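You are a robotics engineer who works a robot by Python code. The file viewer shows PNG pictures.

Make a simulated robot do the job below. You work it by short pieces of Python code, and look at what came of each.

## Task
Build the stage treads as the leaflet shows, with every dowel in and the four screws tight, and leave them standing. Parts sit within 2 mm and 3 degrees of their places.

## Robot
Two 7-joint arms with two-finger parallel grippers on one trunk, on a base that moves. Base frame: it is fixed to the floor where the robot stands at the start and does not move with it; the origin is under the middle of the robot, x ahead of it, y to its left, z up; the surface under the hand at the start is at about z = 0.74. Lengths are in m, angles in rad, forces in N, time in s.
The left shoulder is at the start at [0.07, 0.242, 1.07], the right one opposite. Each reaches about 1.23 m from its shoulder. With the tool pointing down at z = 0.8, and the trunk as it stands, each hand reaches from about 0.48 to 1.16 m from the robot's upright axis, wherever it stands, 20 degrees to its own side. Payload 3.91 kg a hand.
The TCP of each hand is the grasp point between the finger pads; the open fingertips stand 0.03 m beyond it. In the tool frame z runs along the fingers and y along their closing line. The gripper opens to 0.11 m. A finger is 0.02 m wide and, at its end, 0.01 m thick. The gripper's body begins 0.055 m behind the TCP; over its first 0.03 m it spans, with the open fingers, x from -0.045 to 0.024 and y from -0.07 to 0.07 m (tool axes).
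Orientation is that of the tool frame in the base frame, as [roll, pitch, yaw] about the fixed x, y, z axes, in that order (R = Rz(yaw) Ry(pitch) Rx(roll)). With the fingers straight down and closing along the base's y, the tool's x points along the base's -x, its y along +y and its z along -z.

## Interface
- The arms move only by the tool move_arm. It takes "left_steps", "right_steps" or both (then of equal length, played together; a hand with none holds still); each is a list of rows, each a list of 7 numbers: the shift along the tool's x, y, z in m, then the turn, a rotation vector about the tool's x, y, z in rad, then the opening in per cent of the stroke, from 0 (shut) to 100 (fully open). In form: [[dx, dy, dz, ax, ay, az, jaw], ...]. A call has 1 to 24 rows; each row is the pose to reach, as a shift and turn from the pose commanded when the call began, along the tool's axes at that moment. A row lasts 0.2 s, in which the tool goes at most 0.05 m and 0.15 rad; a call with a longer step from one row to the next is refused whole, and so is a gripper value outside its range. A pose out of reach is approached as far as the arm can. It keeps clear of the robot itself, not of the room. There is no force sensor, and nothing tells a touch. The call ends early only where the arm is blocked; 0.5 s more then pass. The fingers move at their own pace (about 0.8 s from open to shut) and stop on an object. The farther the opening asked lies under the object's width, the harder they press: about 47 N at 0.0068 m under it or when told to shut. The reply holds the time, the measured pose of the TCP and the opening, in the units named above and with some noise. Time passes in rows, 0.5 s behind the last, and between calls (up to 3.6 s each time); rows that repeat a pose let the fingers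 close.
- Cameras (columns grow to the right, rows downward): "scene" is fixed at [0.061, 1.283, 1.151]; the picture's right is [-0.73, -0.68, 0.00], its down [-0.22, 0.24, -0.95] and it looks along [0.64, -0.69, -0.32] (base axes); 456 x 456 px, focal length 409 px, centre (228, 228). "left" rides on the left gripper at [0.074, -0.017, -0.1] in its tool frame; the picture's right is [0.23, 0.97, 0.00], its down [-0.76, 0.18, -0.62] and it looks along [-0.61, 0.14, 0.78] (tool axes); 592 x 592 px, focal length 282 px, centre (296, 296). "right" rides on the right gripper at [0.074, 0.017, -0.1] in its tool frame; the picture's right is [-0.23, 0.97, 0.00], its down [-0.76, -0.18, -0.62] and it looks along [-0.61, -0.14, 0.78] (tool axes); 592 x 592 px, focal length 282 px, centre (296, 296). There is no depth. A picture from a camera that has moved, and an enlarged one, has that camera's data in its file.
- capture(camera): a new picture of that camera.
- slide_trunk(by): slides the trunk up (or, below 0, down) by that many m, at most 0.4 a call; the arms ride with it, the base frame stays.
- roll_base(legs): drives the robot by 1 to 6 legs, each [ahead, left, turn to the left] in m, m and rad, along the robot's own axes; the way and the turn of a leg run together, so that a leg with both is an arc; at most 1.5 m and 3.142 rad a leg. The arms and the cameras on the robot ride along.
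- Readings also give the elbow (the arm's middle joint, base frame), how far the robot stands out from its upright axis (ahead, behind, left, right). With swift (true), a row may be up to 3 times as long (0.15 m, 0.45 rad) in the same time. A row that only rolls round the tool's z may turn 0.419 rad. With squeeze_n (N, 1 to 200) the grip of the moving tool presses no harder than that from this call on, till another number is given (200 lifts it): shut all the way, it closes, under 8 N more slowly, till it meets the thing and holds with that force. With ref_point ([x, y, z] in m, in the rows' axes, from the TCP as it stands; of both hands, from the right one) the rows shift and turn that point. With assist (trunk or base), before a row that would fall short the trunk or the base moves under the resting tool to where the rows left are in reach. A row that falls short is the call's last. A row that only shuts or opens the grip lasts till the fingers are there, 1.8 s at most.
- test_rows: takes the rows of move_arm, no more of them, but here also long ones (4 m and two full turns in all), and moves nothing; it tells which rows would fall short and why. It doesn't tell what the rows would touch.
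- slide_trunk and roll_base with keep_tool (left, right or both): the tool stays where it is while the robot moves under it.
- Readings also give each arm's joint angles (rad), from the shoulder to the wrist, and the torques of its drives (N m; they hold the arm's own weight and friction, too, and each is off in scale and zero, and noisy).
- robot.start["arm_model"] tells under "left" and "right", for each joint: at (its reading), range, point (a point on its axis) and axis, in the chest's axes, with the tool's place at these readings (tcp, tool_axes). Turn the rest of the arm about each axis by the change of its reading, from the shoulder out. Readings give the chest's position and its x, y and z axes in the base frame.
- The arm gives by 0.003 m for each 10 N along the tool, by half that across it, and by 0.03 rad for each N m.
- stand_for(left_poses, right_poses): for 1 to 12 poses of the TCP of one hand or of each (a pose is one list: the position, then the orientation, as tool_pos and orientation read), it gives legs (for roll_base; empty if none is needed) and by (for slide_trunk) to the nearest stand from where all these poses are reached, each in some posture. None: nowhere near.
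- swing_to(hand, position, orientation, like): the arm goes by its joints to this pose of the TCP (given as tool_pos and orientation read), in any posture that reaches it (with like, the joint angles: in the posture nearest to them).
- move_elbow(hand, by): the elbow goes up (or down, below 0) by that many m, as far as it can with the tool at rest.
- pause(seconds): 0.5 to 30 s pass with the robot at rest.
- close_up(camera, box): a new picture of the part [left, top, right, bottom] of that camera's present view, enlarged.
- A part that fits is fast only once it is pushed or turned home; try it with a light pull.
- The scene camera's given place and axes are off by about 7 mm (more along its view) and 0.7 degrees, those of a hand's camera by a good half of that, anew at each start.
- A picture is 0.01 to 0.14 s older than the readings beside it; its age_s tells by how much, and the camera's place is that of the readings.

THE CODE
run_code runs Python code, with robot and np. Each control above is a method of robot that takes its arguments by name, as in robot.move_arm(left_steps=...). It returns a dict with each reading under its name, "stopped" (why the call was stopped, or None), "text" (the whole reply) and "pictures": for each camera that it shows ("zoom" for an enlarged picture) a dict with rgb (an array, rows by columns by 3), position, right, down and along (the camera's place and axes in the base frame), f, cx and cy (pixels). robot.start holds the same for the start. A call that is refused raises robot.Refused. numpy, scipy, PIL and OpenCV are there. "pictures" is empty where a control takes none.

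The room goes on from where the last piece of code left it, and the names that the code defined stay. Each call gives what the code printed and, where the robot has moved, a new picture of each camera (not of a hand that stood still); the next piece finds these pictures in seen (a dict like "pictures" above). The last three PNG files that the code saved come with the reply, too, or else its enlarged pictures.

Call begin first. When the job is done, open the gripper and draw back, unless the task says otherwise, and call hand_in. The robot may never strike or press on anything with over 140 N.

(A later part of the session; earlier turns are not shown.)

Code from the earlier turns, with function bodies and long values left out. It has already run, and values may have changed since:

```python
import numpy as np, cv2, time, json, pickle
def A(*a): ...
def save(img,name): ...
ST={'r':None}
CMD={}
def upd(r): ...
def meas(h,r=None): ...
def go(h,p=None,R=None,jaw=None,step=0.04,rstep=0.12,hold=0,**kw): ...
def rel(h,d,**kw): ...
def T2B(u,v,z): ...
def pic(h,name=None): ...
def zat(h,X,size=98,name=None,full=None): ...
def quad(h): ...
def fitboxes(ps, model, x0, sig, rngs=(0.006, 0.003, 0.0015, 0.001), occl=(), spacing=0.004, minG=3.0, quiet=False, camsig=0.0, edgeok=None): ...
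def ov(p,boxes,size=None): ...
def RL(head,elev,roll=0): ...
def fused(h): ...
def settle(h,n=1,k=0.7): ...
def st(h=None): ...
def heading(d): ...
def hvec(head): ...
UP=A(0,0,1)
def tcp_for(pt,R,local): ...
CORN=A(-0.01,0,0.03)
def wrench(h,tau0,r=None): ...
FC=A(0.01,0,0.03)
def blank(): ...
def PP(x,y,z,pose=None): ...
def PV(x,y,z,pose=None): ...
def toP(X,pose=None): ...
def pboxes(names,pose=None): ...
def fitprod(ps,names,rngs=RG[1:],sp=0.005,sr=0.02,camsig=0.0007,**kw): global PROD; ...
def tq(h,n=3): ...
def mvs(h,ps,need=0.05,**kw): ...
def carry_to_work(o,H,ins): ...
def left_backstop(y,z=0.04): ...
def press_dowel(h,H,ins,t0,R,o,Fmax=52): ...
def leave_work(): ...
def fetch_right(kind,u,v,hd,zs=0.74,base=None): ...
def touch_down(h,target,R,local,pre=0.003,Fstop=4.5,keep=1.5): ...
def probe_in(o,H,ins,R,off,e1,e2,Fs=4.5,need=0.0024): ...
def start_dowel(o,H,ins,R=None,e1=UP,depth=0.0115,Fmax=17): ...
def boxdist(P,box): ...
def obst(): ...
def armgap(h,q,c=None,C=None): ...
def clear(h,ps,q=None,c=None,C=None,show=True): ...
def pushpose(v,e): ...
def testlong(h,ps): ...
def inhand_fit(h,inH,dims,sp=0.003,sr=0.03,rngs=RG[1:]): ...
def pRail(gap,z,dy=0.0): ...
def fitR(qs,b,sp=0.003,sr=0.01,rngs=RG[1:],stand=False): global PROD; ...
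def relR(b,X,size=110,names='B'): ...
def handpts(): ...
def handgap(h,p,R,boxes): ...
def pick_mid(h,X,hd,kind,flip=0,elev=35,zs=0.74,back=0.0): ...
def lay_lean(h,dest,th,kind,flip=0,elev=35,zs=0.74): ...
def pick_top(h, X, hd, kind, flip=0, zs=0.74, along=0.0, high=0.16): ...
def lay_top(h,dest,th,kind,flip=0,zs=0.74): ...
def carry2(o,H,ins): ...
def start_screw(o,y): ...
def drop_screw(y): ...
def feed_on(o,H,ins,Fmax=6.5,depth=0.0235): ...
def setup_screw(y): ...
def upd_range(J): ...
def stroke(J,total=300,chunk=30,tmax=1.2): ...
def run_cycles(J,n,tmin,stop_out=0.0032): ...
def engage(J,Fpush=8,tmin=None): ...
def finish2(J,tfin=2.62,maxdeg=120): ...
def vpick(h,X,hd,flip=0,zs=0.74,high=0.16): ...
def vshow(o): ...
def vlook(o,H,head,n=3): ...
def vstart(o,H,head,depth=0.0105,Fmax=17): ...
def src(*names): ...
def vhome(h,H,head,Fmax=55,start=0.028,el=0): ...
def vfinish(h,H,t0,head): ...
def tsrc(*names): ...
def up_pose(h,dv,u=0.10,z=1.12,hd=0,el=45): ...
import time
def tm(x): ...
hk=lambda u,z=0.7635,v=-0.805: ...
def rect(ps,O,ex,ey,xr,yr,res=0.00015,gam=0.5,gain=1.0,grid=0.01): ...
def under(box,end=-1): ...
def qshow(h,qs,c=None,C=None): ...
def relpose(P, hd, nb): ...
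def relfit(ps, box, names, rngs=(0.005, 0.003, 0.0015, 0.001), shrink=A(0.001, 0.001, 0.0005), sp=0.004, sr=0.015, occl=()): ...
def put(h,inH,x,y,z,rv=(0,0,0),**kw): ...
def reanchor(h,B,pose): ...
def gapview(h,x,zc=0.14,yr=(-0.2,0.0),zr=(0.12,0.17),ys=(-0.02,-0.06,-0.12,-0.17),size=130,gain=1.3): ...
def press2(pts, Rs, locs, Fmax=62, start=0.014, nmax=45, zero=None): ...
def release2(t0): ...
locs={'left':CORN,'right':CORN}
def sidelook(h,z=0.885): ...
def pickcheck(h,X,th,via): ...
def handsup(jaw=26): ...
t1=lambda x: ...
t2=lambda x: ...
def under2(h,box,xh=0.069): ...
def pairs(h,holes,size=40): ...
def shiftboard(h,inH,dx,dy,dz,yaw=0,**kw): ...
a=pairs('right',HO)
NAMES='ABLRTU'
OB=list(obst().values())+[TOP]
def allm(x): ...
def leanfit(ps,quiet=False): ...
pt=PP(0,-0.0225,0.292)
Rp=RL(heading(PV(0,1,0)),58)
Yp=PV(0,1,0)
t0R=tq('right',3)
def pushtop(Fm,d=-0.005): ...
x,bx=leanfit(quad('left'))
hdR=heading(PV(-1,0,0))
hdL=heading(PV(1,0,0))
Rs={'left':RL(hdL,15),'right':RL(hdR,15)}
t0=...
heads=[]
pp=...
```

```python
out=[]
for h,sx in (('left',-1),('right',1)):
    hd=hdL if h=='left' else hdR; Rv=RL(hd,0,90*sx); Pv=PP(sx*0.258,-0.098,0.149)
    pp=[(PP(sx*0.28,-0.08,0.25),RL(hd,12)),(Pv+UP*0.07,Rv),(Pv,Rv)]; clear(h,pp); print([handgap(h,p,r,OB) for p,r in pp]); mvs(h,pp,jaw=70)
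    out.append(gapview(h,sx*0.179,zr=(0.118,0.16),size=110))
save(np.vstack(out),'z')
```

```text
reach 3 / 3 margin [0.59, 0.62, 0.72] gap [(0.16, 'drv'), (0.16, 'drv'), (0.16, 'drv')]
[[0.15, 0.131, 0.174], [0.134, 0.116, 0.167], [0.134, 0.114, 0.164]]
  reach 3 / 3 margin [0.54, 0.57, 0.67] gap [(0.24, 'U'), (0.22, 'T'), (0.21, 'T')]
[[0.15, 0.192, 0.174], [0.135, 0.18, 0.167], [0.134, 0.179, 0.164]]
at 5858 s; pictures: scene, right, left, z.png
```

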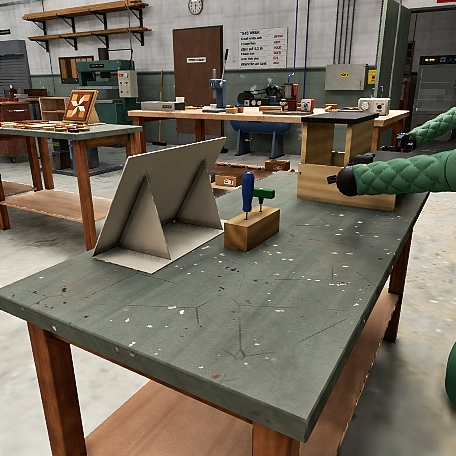

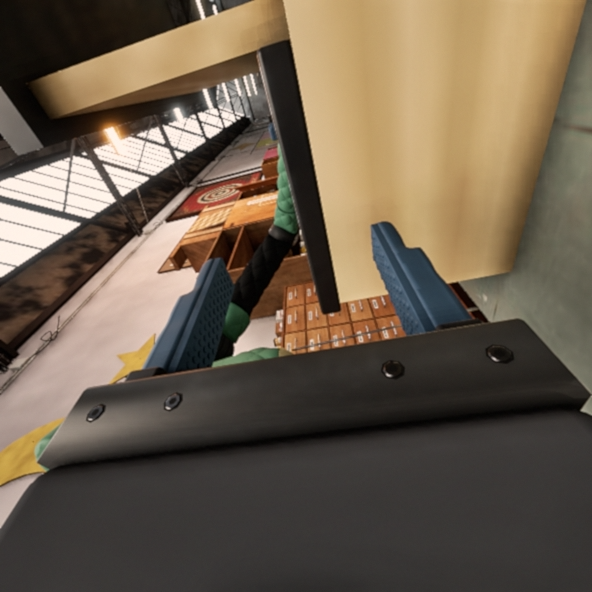

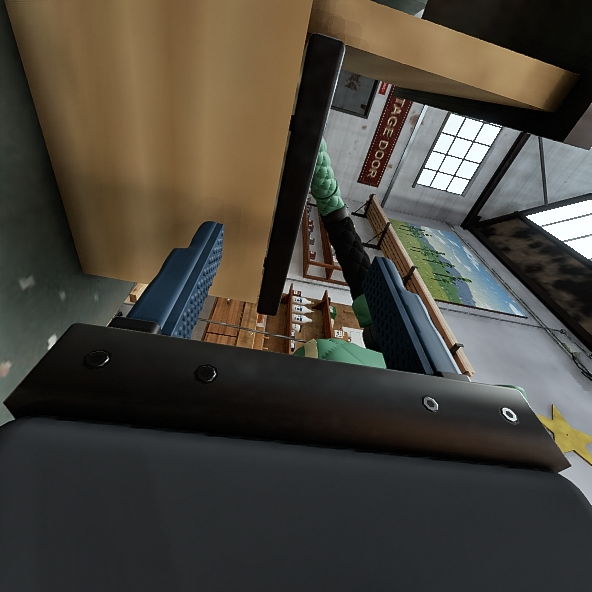

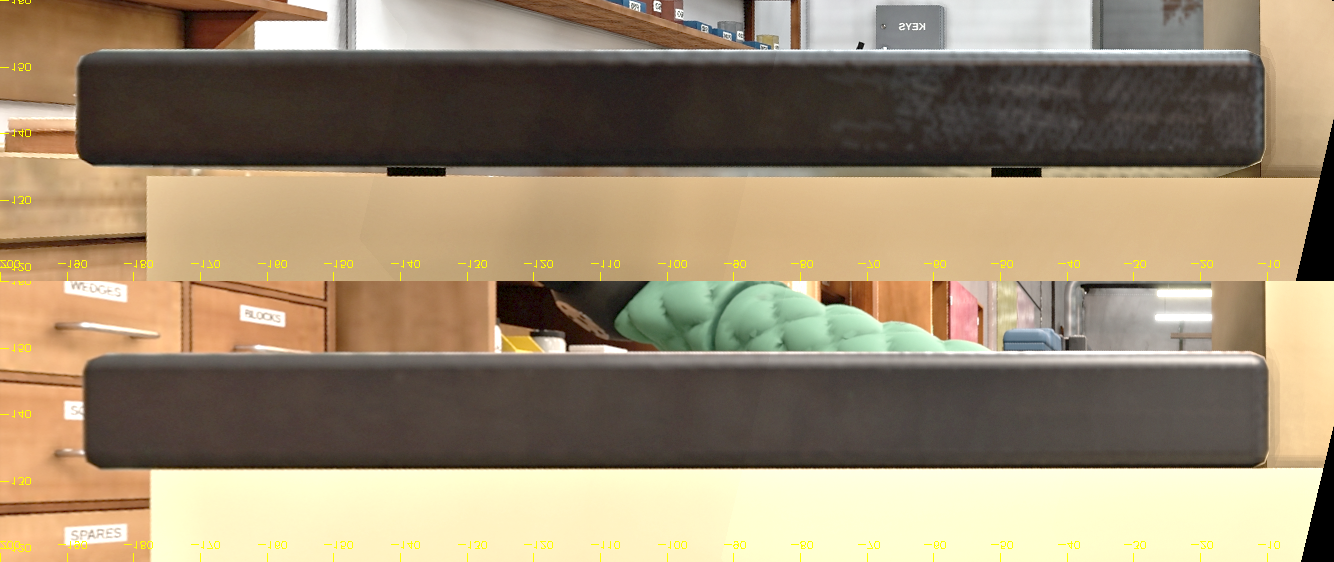

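```python
s='''
def gapmeas(h,ys=(-0.11,-0.075),show=False):
    sx=-1 if h=='left' else 1; f=pic(h); out=[]; ims=[]
    for y in ys:
        z=zat(h,PP(sx*0.179,y,0.141),90,full=f); im=rect([z],PP(sx*0.179,y,0),PV(0,1,0),UP,(-0.008,0.008),(0.125,0.158),res=0.00005,gam=0.6,grid=0)
        g=cv2.GaussianBlur(np.median(im.astype(float),axis=1).astype(np.float32),(1,0),sigmaX=0.1,sigmaY=2); dg=np.linalg.norm(np.gradient(g,axis=0),axis=1); zz=125+np.arange(len(dg))*0.05
        lum=g.mean(1); dl=np.gradient(lum); k=(zz>148)&(zz<156); top=zz[k][np.argmax(dl[k])]
        rb=g[:,0]-g[:,2]; k=(zz>129)&(zz<135); rail=zz[k][np.argmin(np.gradient(rb)[k])]
        out.append(round(top-rail,2)); ims.append(im[::-1])
    return (out,np.hstack(ims)) if show else out
'''
open('/workdir/lib20.py','a').write('\n'+s); exec(compile(open('/workdir/lib20.py').read(),'/workdir/lib20.py','exec'))
for k in range(5):
    o,im=gapmeas('left',show=True); o2,im2=gapmeas('right',show=True); print(round(ST['r']['clock']) if 'clock' in ST['r'] else '',o,o2)
    if k<4: upd(robot.pause(seconds=30))
save(np.hstack([im,im2]),'z')
```

```text
5858 [np.float64(17.6), np.float64(18.85)] [np.float64(17.0), np.float64(17.0)]
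5888 [np.float64(17.5), np.float64(18.75)] [np.float64(17.05), np.float64(16.95)]
5918 [np.float64(17.5), np.float64(18.75)] [np.float64(17.05), np.float64(17.0)]
5948 [np.float64(17.45), np.float64(18.8)] [np.float64(17.0), np.float64(17.0)]
5978 [np.float64(17.5), np.float64(18.8)] [np.float64(17.05), np.float64(17.0)]
at 5978 s; pictures: scene, z.png
```

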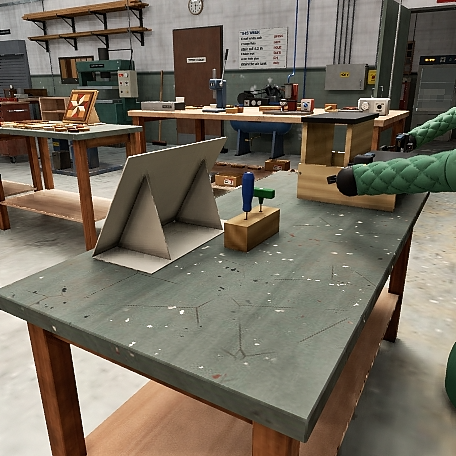

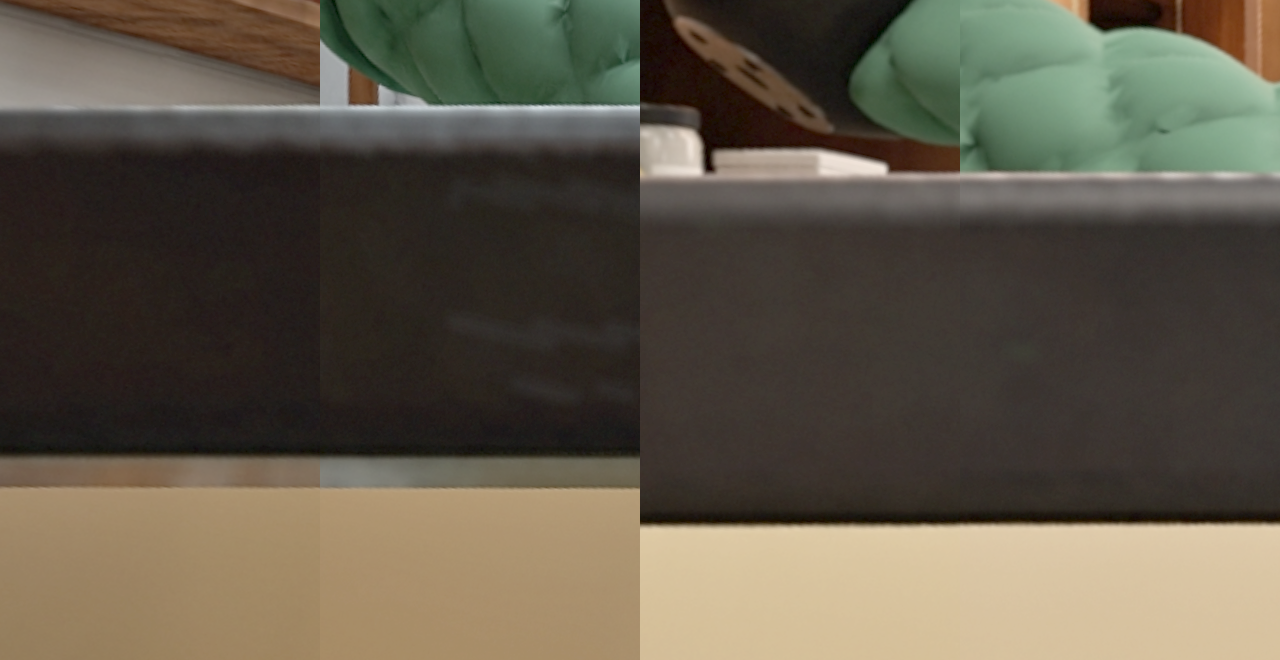

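```python
h='left'; VL=CMD['left'][:2]; Rq=RL(-65,50); pt=PP(-0.163,-0.097,0.150)
ppl=[(PP(-0.27,-0.10,0.23),RL(hdL,0,-90)),(PP(-0.25,-0.11,0.26),RL(-80,30)),(tcp_for(pt+UP*0.04-hvec(-65)*0.02,Rq,CORN),Rq),(tcp_for(pt+UP*0.012,Rq,CORN),Rq)]
qshow(h,clear(h,ppl)); print([handgap(h,p,r,OB) for p,r in ppl],handgap(h,tcp_for(pt,Rq,CORN),Rq,pboxes('AU'))); mvs(h,ppl,jaw=0)
t0=press2({h:pt},{h:Rq},locs,Fmax=78,start=0.006); tq(h,3); print(np.round(wrench(h,t0[h]),1)); release2(t0)
mvs(h,ppl[:3][::-1]+[VL],jaw=70); a=gapview(h,-0.179,zr=(0.118,0.16),size=110); print(gapmeas('left'),gapmeas('right')); save(a,'z')
```

```text
reach 4 / 4 margin [0.62, 0.37, 0.26, 0.29] gap [(0.16, 'drv'), (0.21, 'U'), (0.14, 'U'), (0.12, 'U')]
    [ 0.42  1.13 -0.82  1.89 -0.37  0.98 -0.23] m 0.62 elb [-0.26 -0.48  1.08]
    [ 0.48  1.22 -0.77  2.14 -1.14  0.76 -1.01] m 0.37 elb [-0.27 -0.46  1.13]
    [ 0.67  1.11 -0.99  2.26 -1.91  0.9  -0.15] m 0.26 elb [-0.21 -0.49  1.11]
    [ 0.66  1.06 -1.02  2.22 -1.97  0.9  -0.14] m 0.29 elb [-0.19 -0.51  1.09]
[[0.147, 0.117, 0.181], [0.123, 0.165, 0.144], [0.068, 0.097, 0.066], [0.058, 0.077, 0.039]] [0.066, 0.077, 0.035]
STOPPED: stopped in row 1 (left hand): the arm was blocked; the commanded pose is now the measured one
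Traceback (most recent call last):
  File "code323", line 4, in <module>
    t0=press2({h:pt},{h:Rq},locs,Fmax=78,start=0.006); tq(h,3); print(np.round(wrench(h,t0[h]),1)); release2(t0)
Halt: stopped in row 1 (left hand): the arm was blocked; the commanded pose is now the measured one
at 5996 s; pictures: scene, left
```

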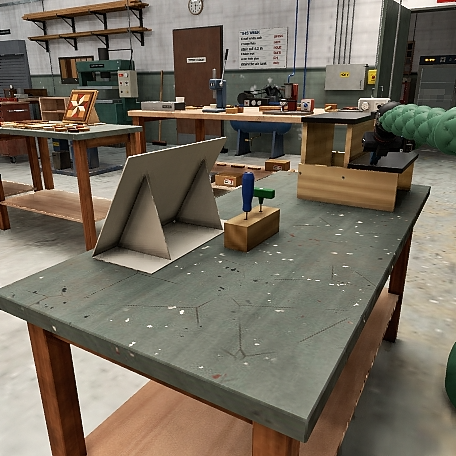

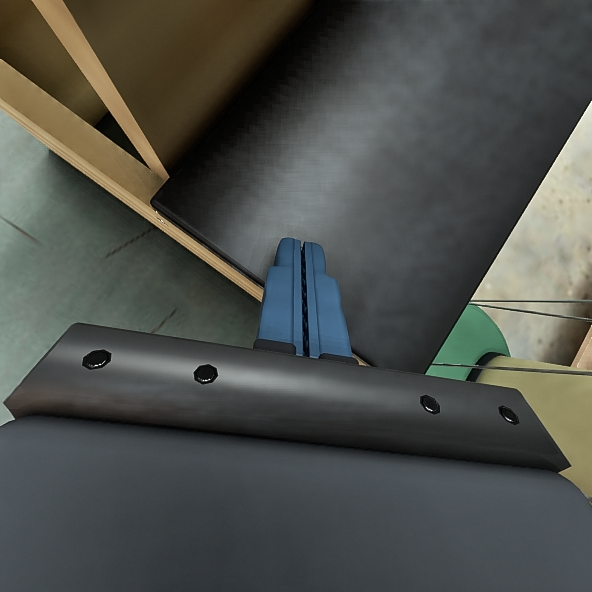

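```python
st(); P,Rm=meas('left'); print(np.round(toP(P+Rm@CORN),4),ST['r']['left_joint torques'])
rel('left',UP*0.02,step=0.005)
mvs(h,ppl[:3][::-1]+[VL],jaw=70); a=gapview(h,-0.179,zr=(0.118,0.16),size=110); print(gapmeas('left'),gapmeas('right'))
upd(robot.pause(seconds=30)); b=gapview(h,-0.179,zr=(0.118,0.16),size=110); print(gapmeas('left'),gapmeas('right')); save(np.vstack([a,b]),'z')
```

```text
left T [ 0.1484 -1.0238  0.9189] z [ 0.3  -0.61 -0.73] x [ 0.31 -0.66  0.68] w 0.0003 q [ 0.58  1.05 -0.96  2.22 -1.99  0.85 -0.17] elb [-0.21 -0.5   1.07]
right T [ 0.1471 -1.4589  0.8897] z [0.02 1.   0.  ] x [ 1.   -0.02 -0.  ] w 0.0768 q [ 0.68  1.18 -1.31  1.85 -0.1   0.89 -0.58] elb [-0.21 -1.93  1.12]
t 5995.5 base [-0.452 -1.208  0.96 ] chest z 1.3006
[-0.1645 -0.0933  0.1501] [22.79, 25.46, 12.23, 4.79, 0.14, 0.05, -0.11]
[np.float64(17.3), np.float64(17.35)] [np.float64(17.05), np.float64(17.05)]
[np.float64(17.3), np.float64(17.4)] [np.float64(17.05), np.float64(17.0)]
at 6032 s; pictures: scene, left, z.png
```

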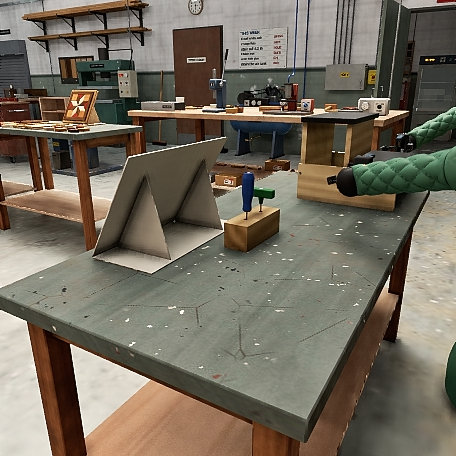

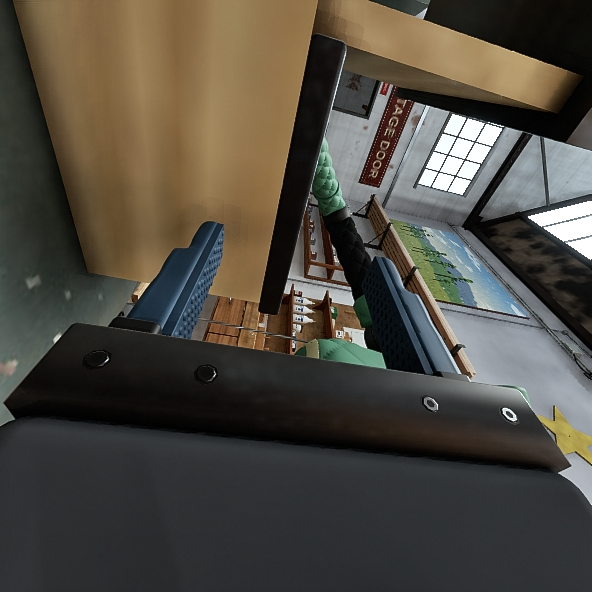

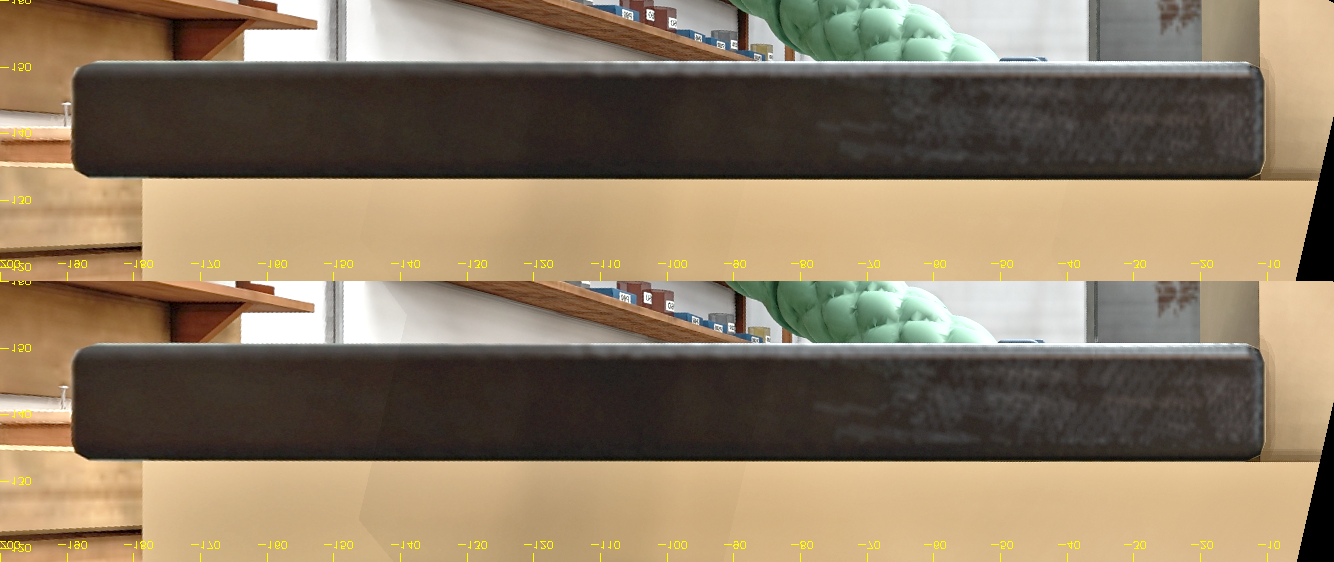

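```python
t=time.time()
for k in range(10):
    upd(robot.pause(seconds=30)); upd(robot.pause(seconds=30)); print(round(ST['r']['clock']),np.array(gapmeas('left')),np.array(gapmeas('right')))
    if time.time()-t>200: break
print(time.time()-t); save(gapview('left',-0.179,zr=(0.118,0.16),size=110),'z')
```

```text
6092 [17.3  17.35] [17.05 17.05]
6152 [17.35 17.35] [17.05 17.05]
6212 [17.35 17.4 ] [17.05 17.  ]
6272 [17.4 17.4] [17.05 17.  ]
6332 [17.4 17.3] [17.05 17.05]
6392 [17.3  17.35] [17.05 17.05]
6452 [17.35 17.35] [17.05 17.  ]
6512 [17.35 17.4 ] [17.05 17.  ]
226.45813512802124
at 6512 s; pictures: scene, z.png
```

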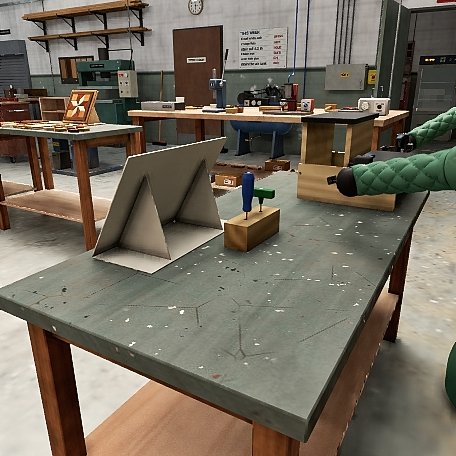

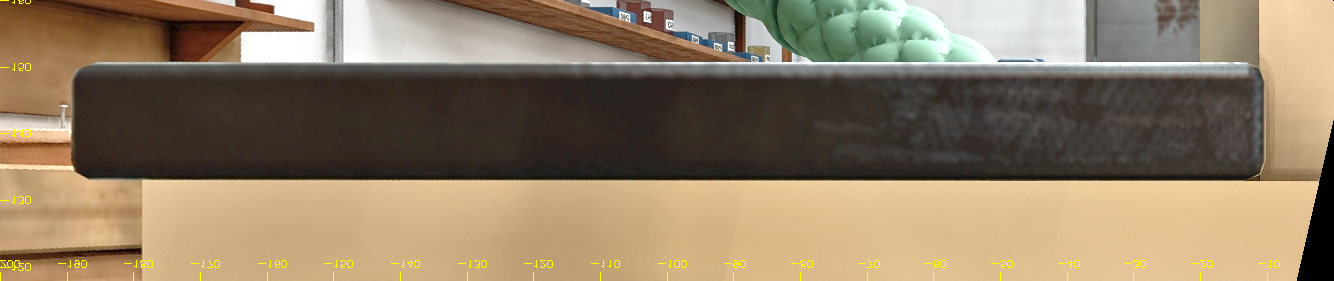

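```python
out=[]; ps=[]; joints=[]
for h,sx in (('left',-1),('right',1)):
    hd=hdL if h=='left' else hdR; P,R=CMD[h][:2]; ps+=quad(h)
    Rv=RL(hd-sx*14,0,90*sx); cam=PP(sx*0.38,0.11,0.279); Pv=cam-Rv@A(0.074,0.017*sx,-0.1)
    pp=[(P+UP*0.13-R[:,2]*0.02,R),(Pv,Rv)]; clear(h,pp); print([handgap(h,p,r,OB) for p,r in pp]); mvs(h,pp,jaw=100)
    f=pic(h); zs=[zat(h,PP(sx*0.161,y,0.285),70,full=f) for y in (-0.01,0.03,0.08,0.125,0.165)]; ps+=quad(h)
    out.append(rect(zs,PP(sx*0.161,0,0),PV(0,1,0),UP,(-0.04,0.19),(0.272,0.305),gain=1.2,gam=0.6)[::-1])
    views=[(PP(sx*0.34,-0.02,0.36),RL(hd-sx*8,12)),(PP(sx*0.27,0.07,0.25),RL(hd,28))]
    mvs(h,[(Pv+UP*0.08,Rv)])
    for k,v in enumerate(views):
        print(handgap(h,*v,OB)); mvs(h,[v],jaw=100 if k==0 else 0); ps+=quad(h)
    f=pic(h)
    for y in (0,0.1616): joints.append(cv2.resize(zat(h,PP(sx*0.161,y,0.132),50,full=f)['rgb'],(383,383)))
fitprod(ps,NAMES)
x=fitboxes(ps,allm,np.zeros(36),([0.003]*3+[0.02]*3)*6,rngs=(0.003,0.0015,0.001),camsig=0.0007,quiet=True).reshape(6,6)
for n,r in zip(NAMES,x): print(n,np.round((r[:3]-x[:,:3].mean(0))*1000,1),np.round(np.rad2deg(r[3:]),2))
W=out[0].shape[1]; J=np.hstack(joints); J=cv2.resize(J,(W,J.shape[0])); save(np.vstack(out+[J]),'z')
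```

```text
reach 2 / 2 margin [0.58, 0.79] gap [(0.16, 'drv'), (0.12, 'drv')]
[[0.163, 0.128, 0.184], [0.129, 0.075, 0.156]]
[0.204, 0.187, 0.266]
[0.128, 0.127, 0.143]
  reach 2 / 2 margin [0.52, 0.73] gap [(0.24, 'U'), (0.22, 'U')]
[[0.162, 0.2, 0.184], [0.128, 0.17, 0.181]]
[0.223, 0.269, 0.266]
[0.128, 0.16, 0.142]
  prod moved [-0.2 -0.1] 0.04 at [ 0.2445 -1.2016] -90.89
A [ 0.5 -0.2  0. ] [ 0.35 -0.01 -0.01]
B [-0.2  0.2 -0.1] [ 0.43 -0.    0.03]
L [-0.1  0.8  0.3] [ 0.07 -0.01  0.05]
R [0.1 0.8 0.2] [ 0.1  -0.11 -0.08]
T [-0.3  0.  -0.4] [ 0.01  0.12 -0.1 ]
U [ 0.  -1.6 -0.1] [ 0.1   0.02 -0.01]
at 6533 s; pictures: scene, right, left, z.png
```

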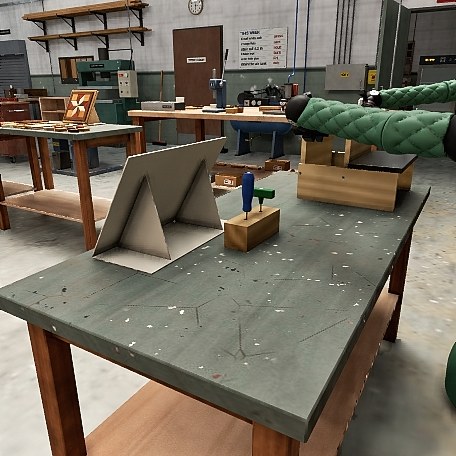

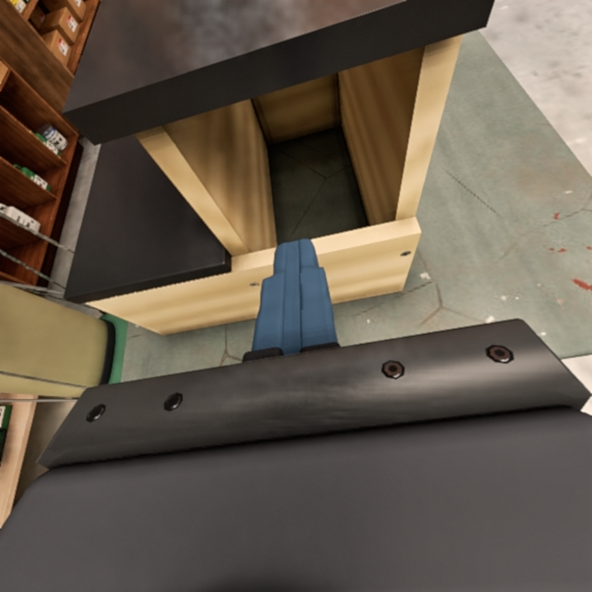

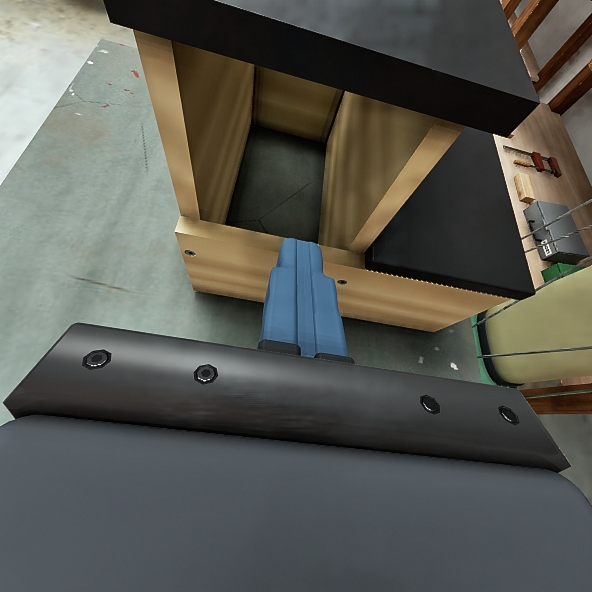

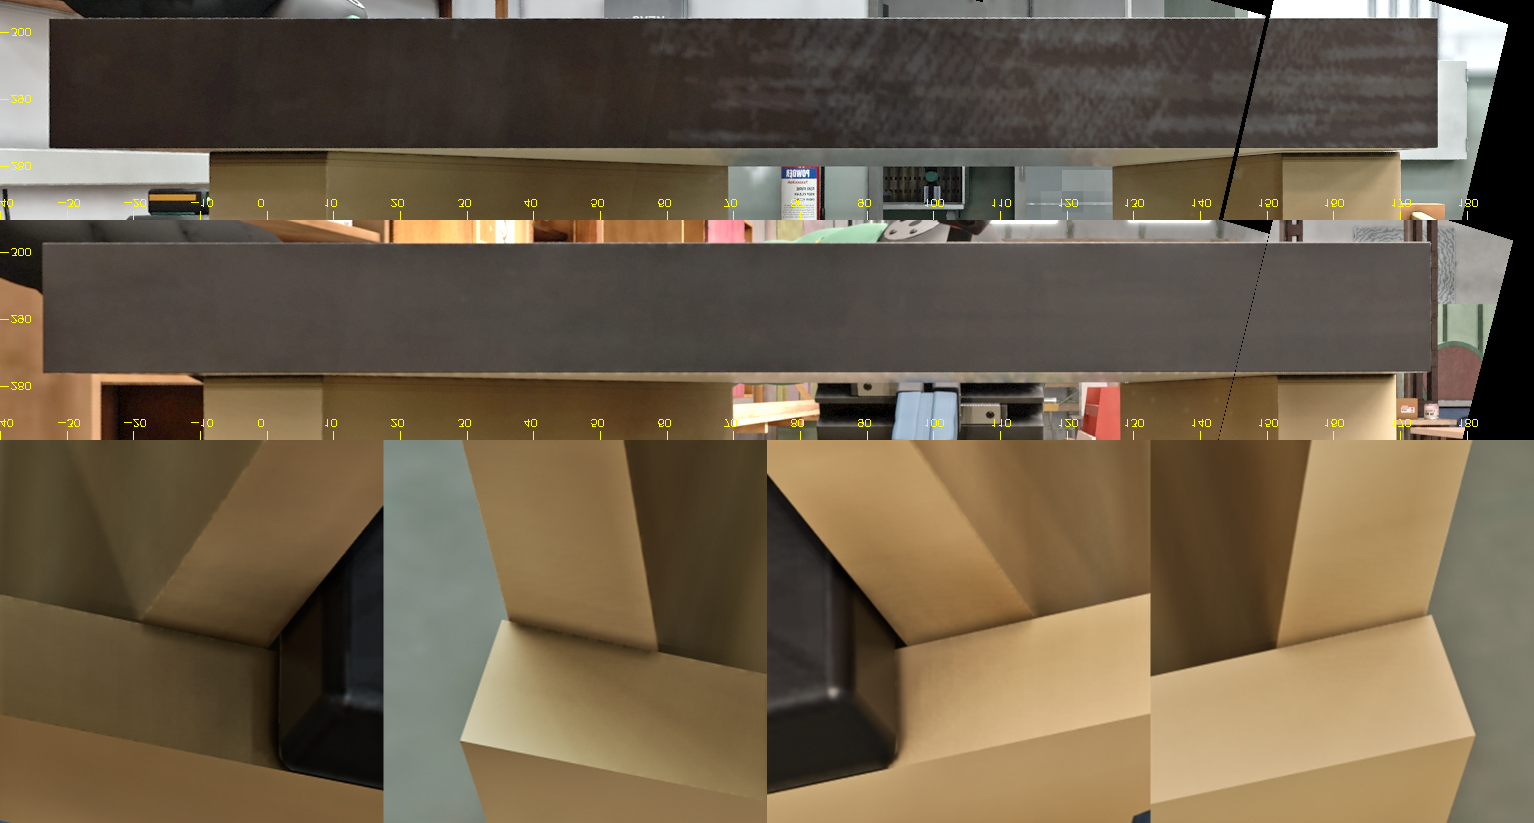

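```python
pp=[(PP(-0.28,-0.06,0.26),RL(hdL,12)),(VL[0]+UP*0.07,VL[1]),VL]; clear('left',pp); print([handgap('left',p,r,OB) for p,r in pp]); mvs('left',pp,jaw=70)
print(np.array(gapmeas('left'))); a=gapview('left',-0.179,zr=(0.118,0.16),size=110)
pp=[(VL[0]+UP*0.13-VL[1][:,2]*0.04,VL[1]),(PP(-0.31,-0.05,0.40),RL(hdL+10,20)),(T2B(0.17,-0.84,1.20),RL(-50,42))]; clear('left',pp); print([handgap('left',p,r,OB) for p,r in pp]); mvs('left',pp,jaw=100)
pp=[(PP(0.33,0.03,0.33),RL(hdR,25)),(PP(0.33,0.0,0.43),RL(hdR-15,35)),(T2B(0.17,-1.56,1.20),RL(50,42))]; clear('right',pp); print([handgap('right',p,r,OB) for p,r in pp]); mvs('right',pp,jaw=100)
st()
s0=robot.start['pictures']['scene']['rgb']; s1=pic('scene')['rgb']; cr=lambda s:cv2.resize(s[100:290,80:430],(700,380),interpolation=cv2.INTER_CUBIC)
b=np.hstack([cr(s0),cr(s1)]); save(np.vstack([b,cv2.resize(a,(1400,294))]),'z')
```

```text
reach 3 / 3 margin [0.63, 0.63, 0.73] gap [(0.15, 'drv'), (0.16, 'drv'), (0.16, 'drv')]
[[0.15, 0.123, 0.176], [0.134, 0.116, 0.167], [0.134, 0.114, 0.164]]
[17.4  17.45]
  reach 3 / 3 margin [0.59, 0.49, 0.26] gap [(0.15, 'drv'), (0.26, 'drv'), (0.38, 'U')]
[[0.182, 0.127, 0.175], [0.215, 0.26, 0.266], [0.293, 0.339, 0.334]]
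  reach 3 / 3 margin [0.72, 0.5, 0.24] gap [(0.29, 'U'), (0.33, 'U'), (0.38, 'U')]
[[0.205, 0.249, 0.235], [0.244, 0.29, 0.291], [0.288, 0.334, 0.331]]
left T [ 0.1705 -0.8415  1.2008] z [ 0.48 -0.57 -0.67] x [ 0.43 -0.52  0.74] w 0.1094 q [ 0.76  1.47 -0.66  2.26 -1.44  0.87 -0.16] elb [-0.32 -0.42  1.27]
right T [ 0.1683 -1.5605  1.1994] z [ 0.48  0.57 -0.67] x [0.43 0.52 0.74] w 0.1098 q [ 1.16  1.54 -1.09  2.28 -1.42  0.8  -0.17] elb [-0.31 -1.98  1.3 ]
t 6547.4 base [-0.452 -1.208  0.96 ] chest z 1.3022
at 6547 s; pictures: scene, right, left, z.png
```

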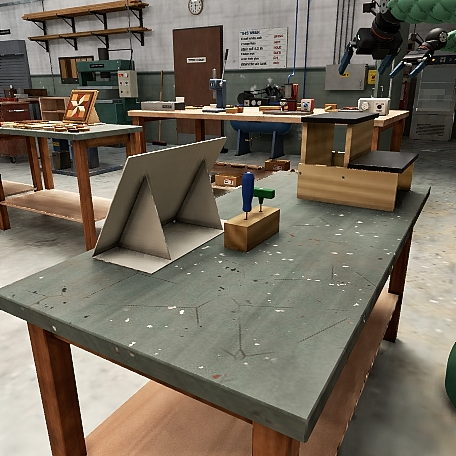

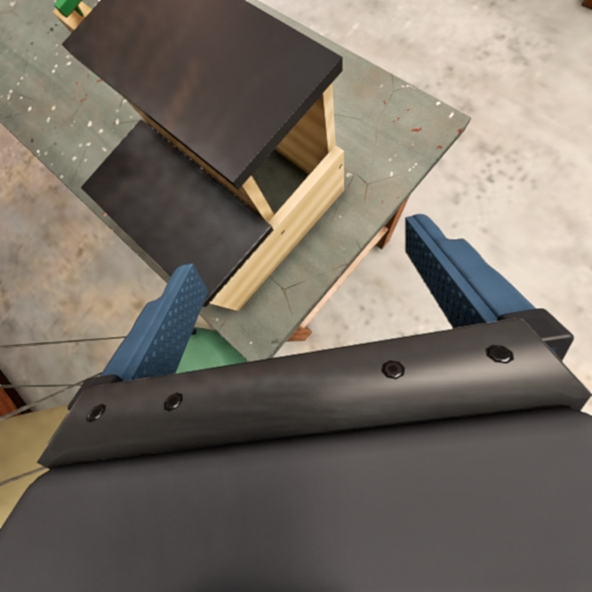

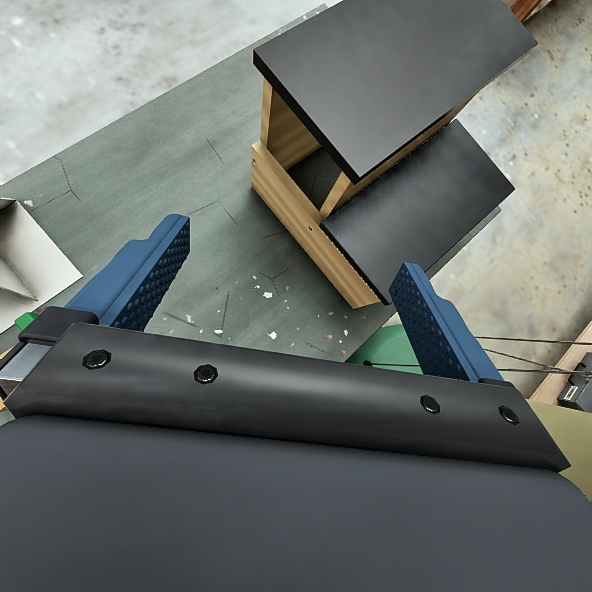

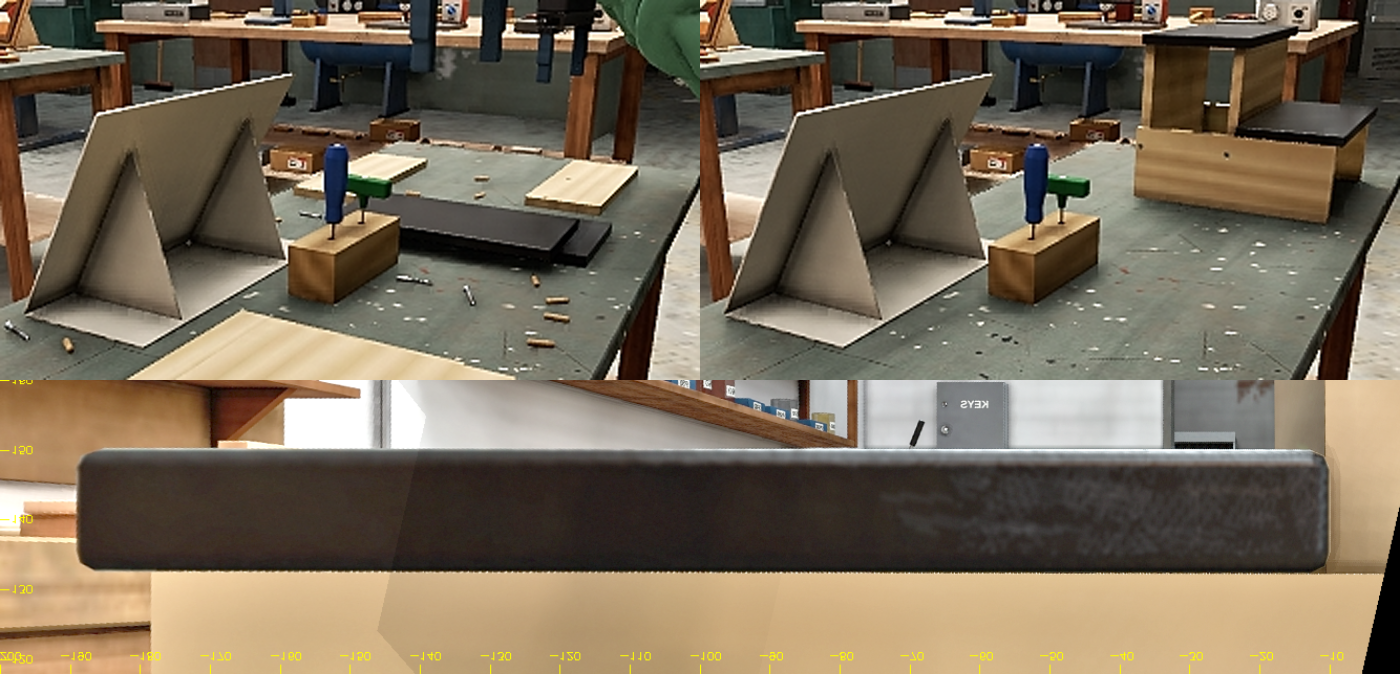

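Request:
hand_in()

```text
Handed in.
```

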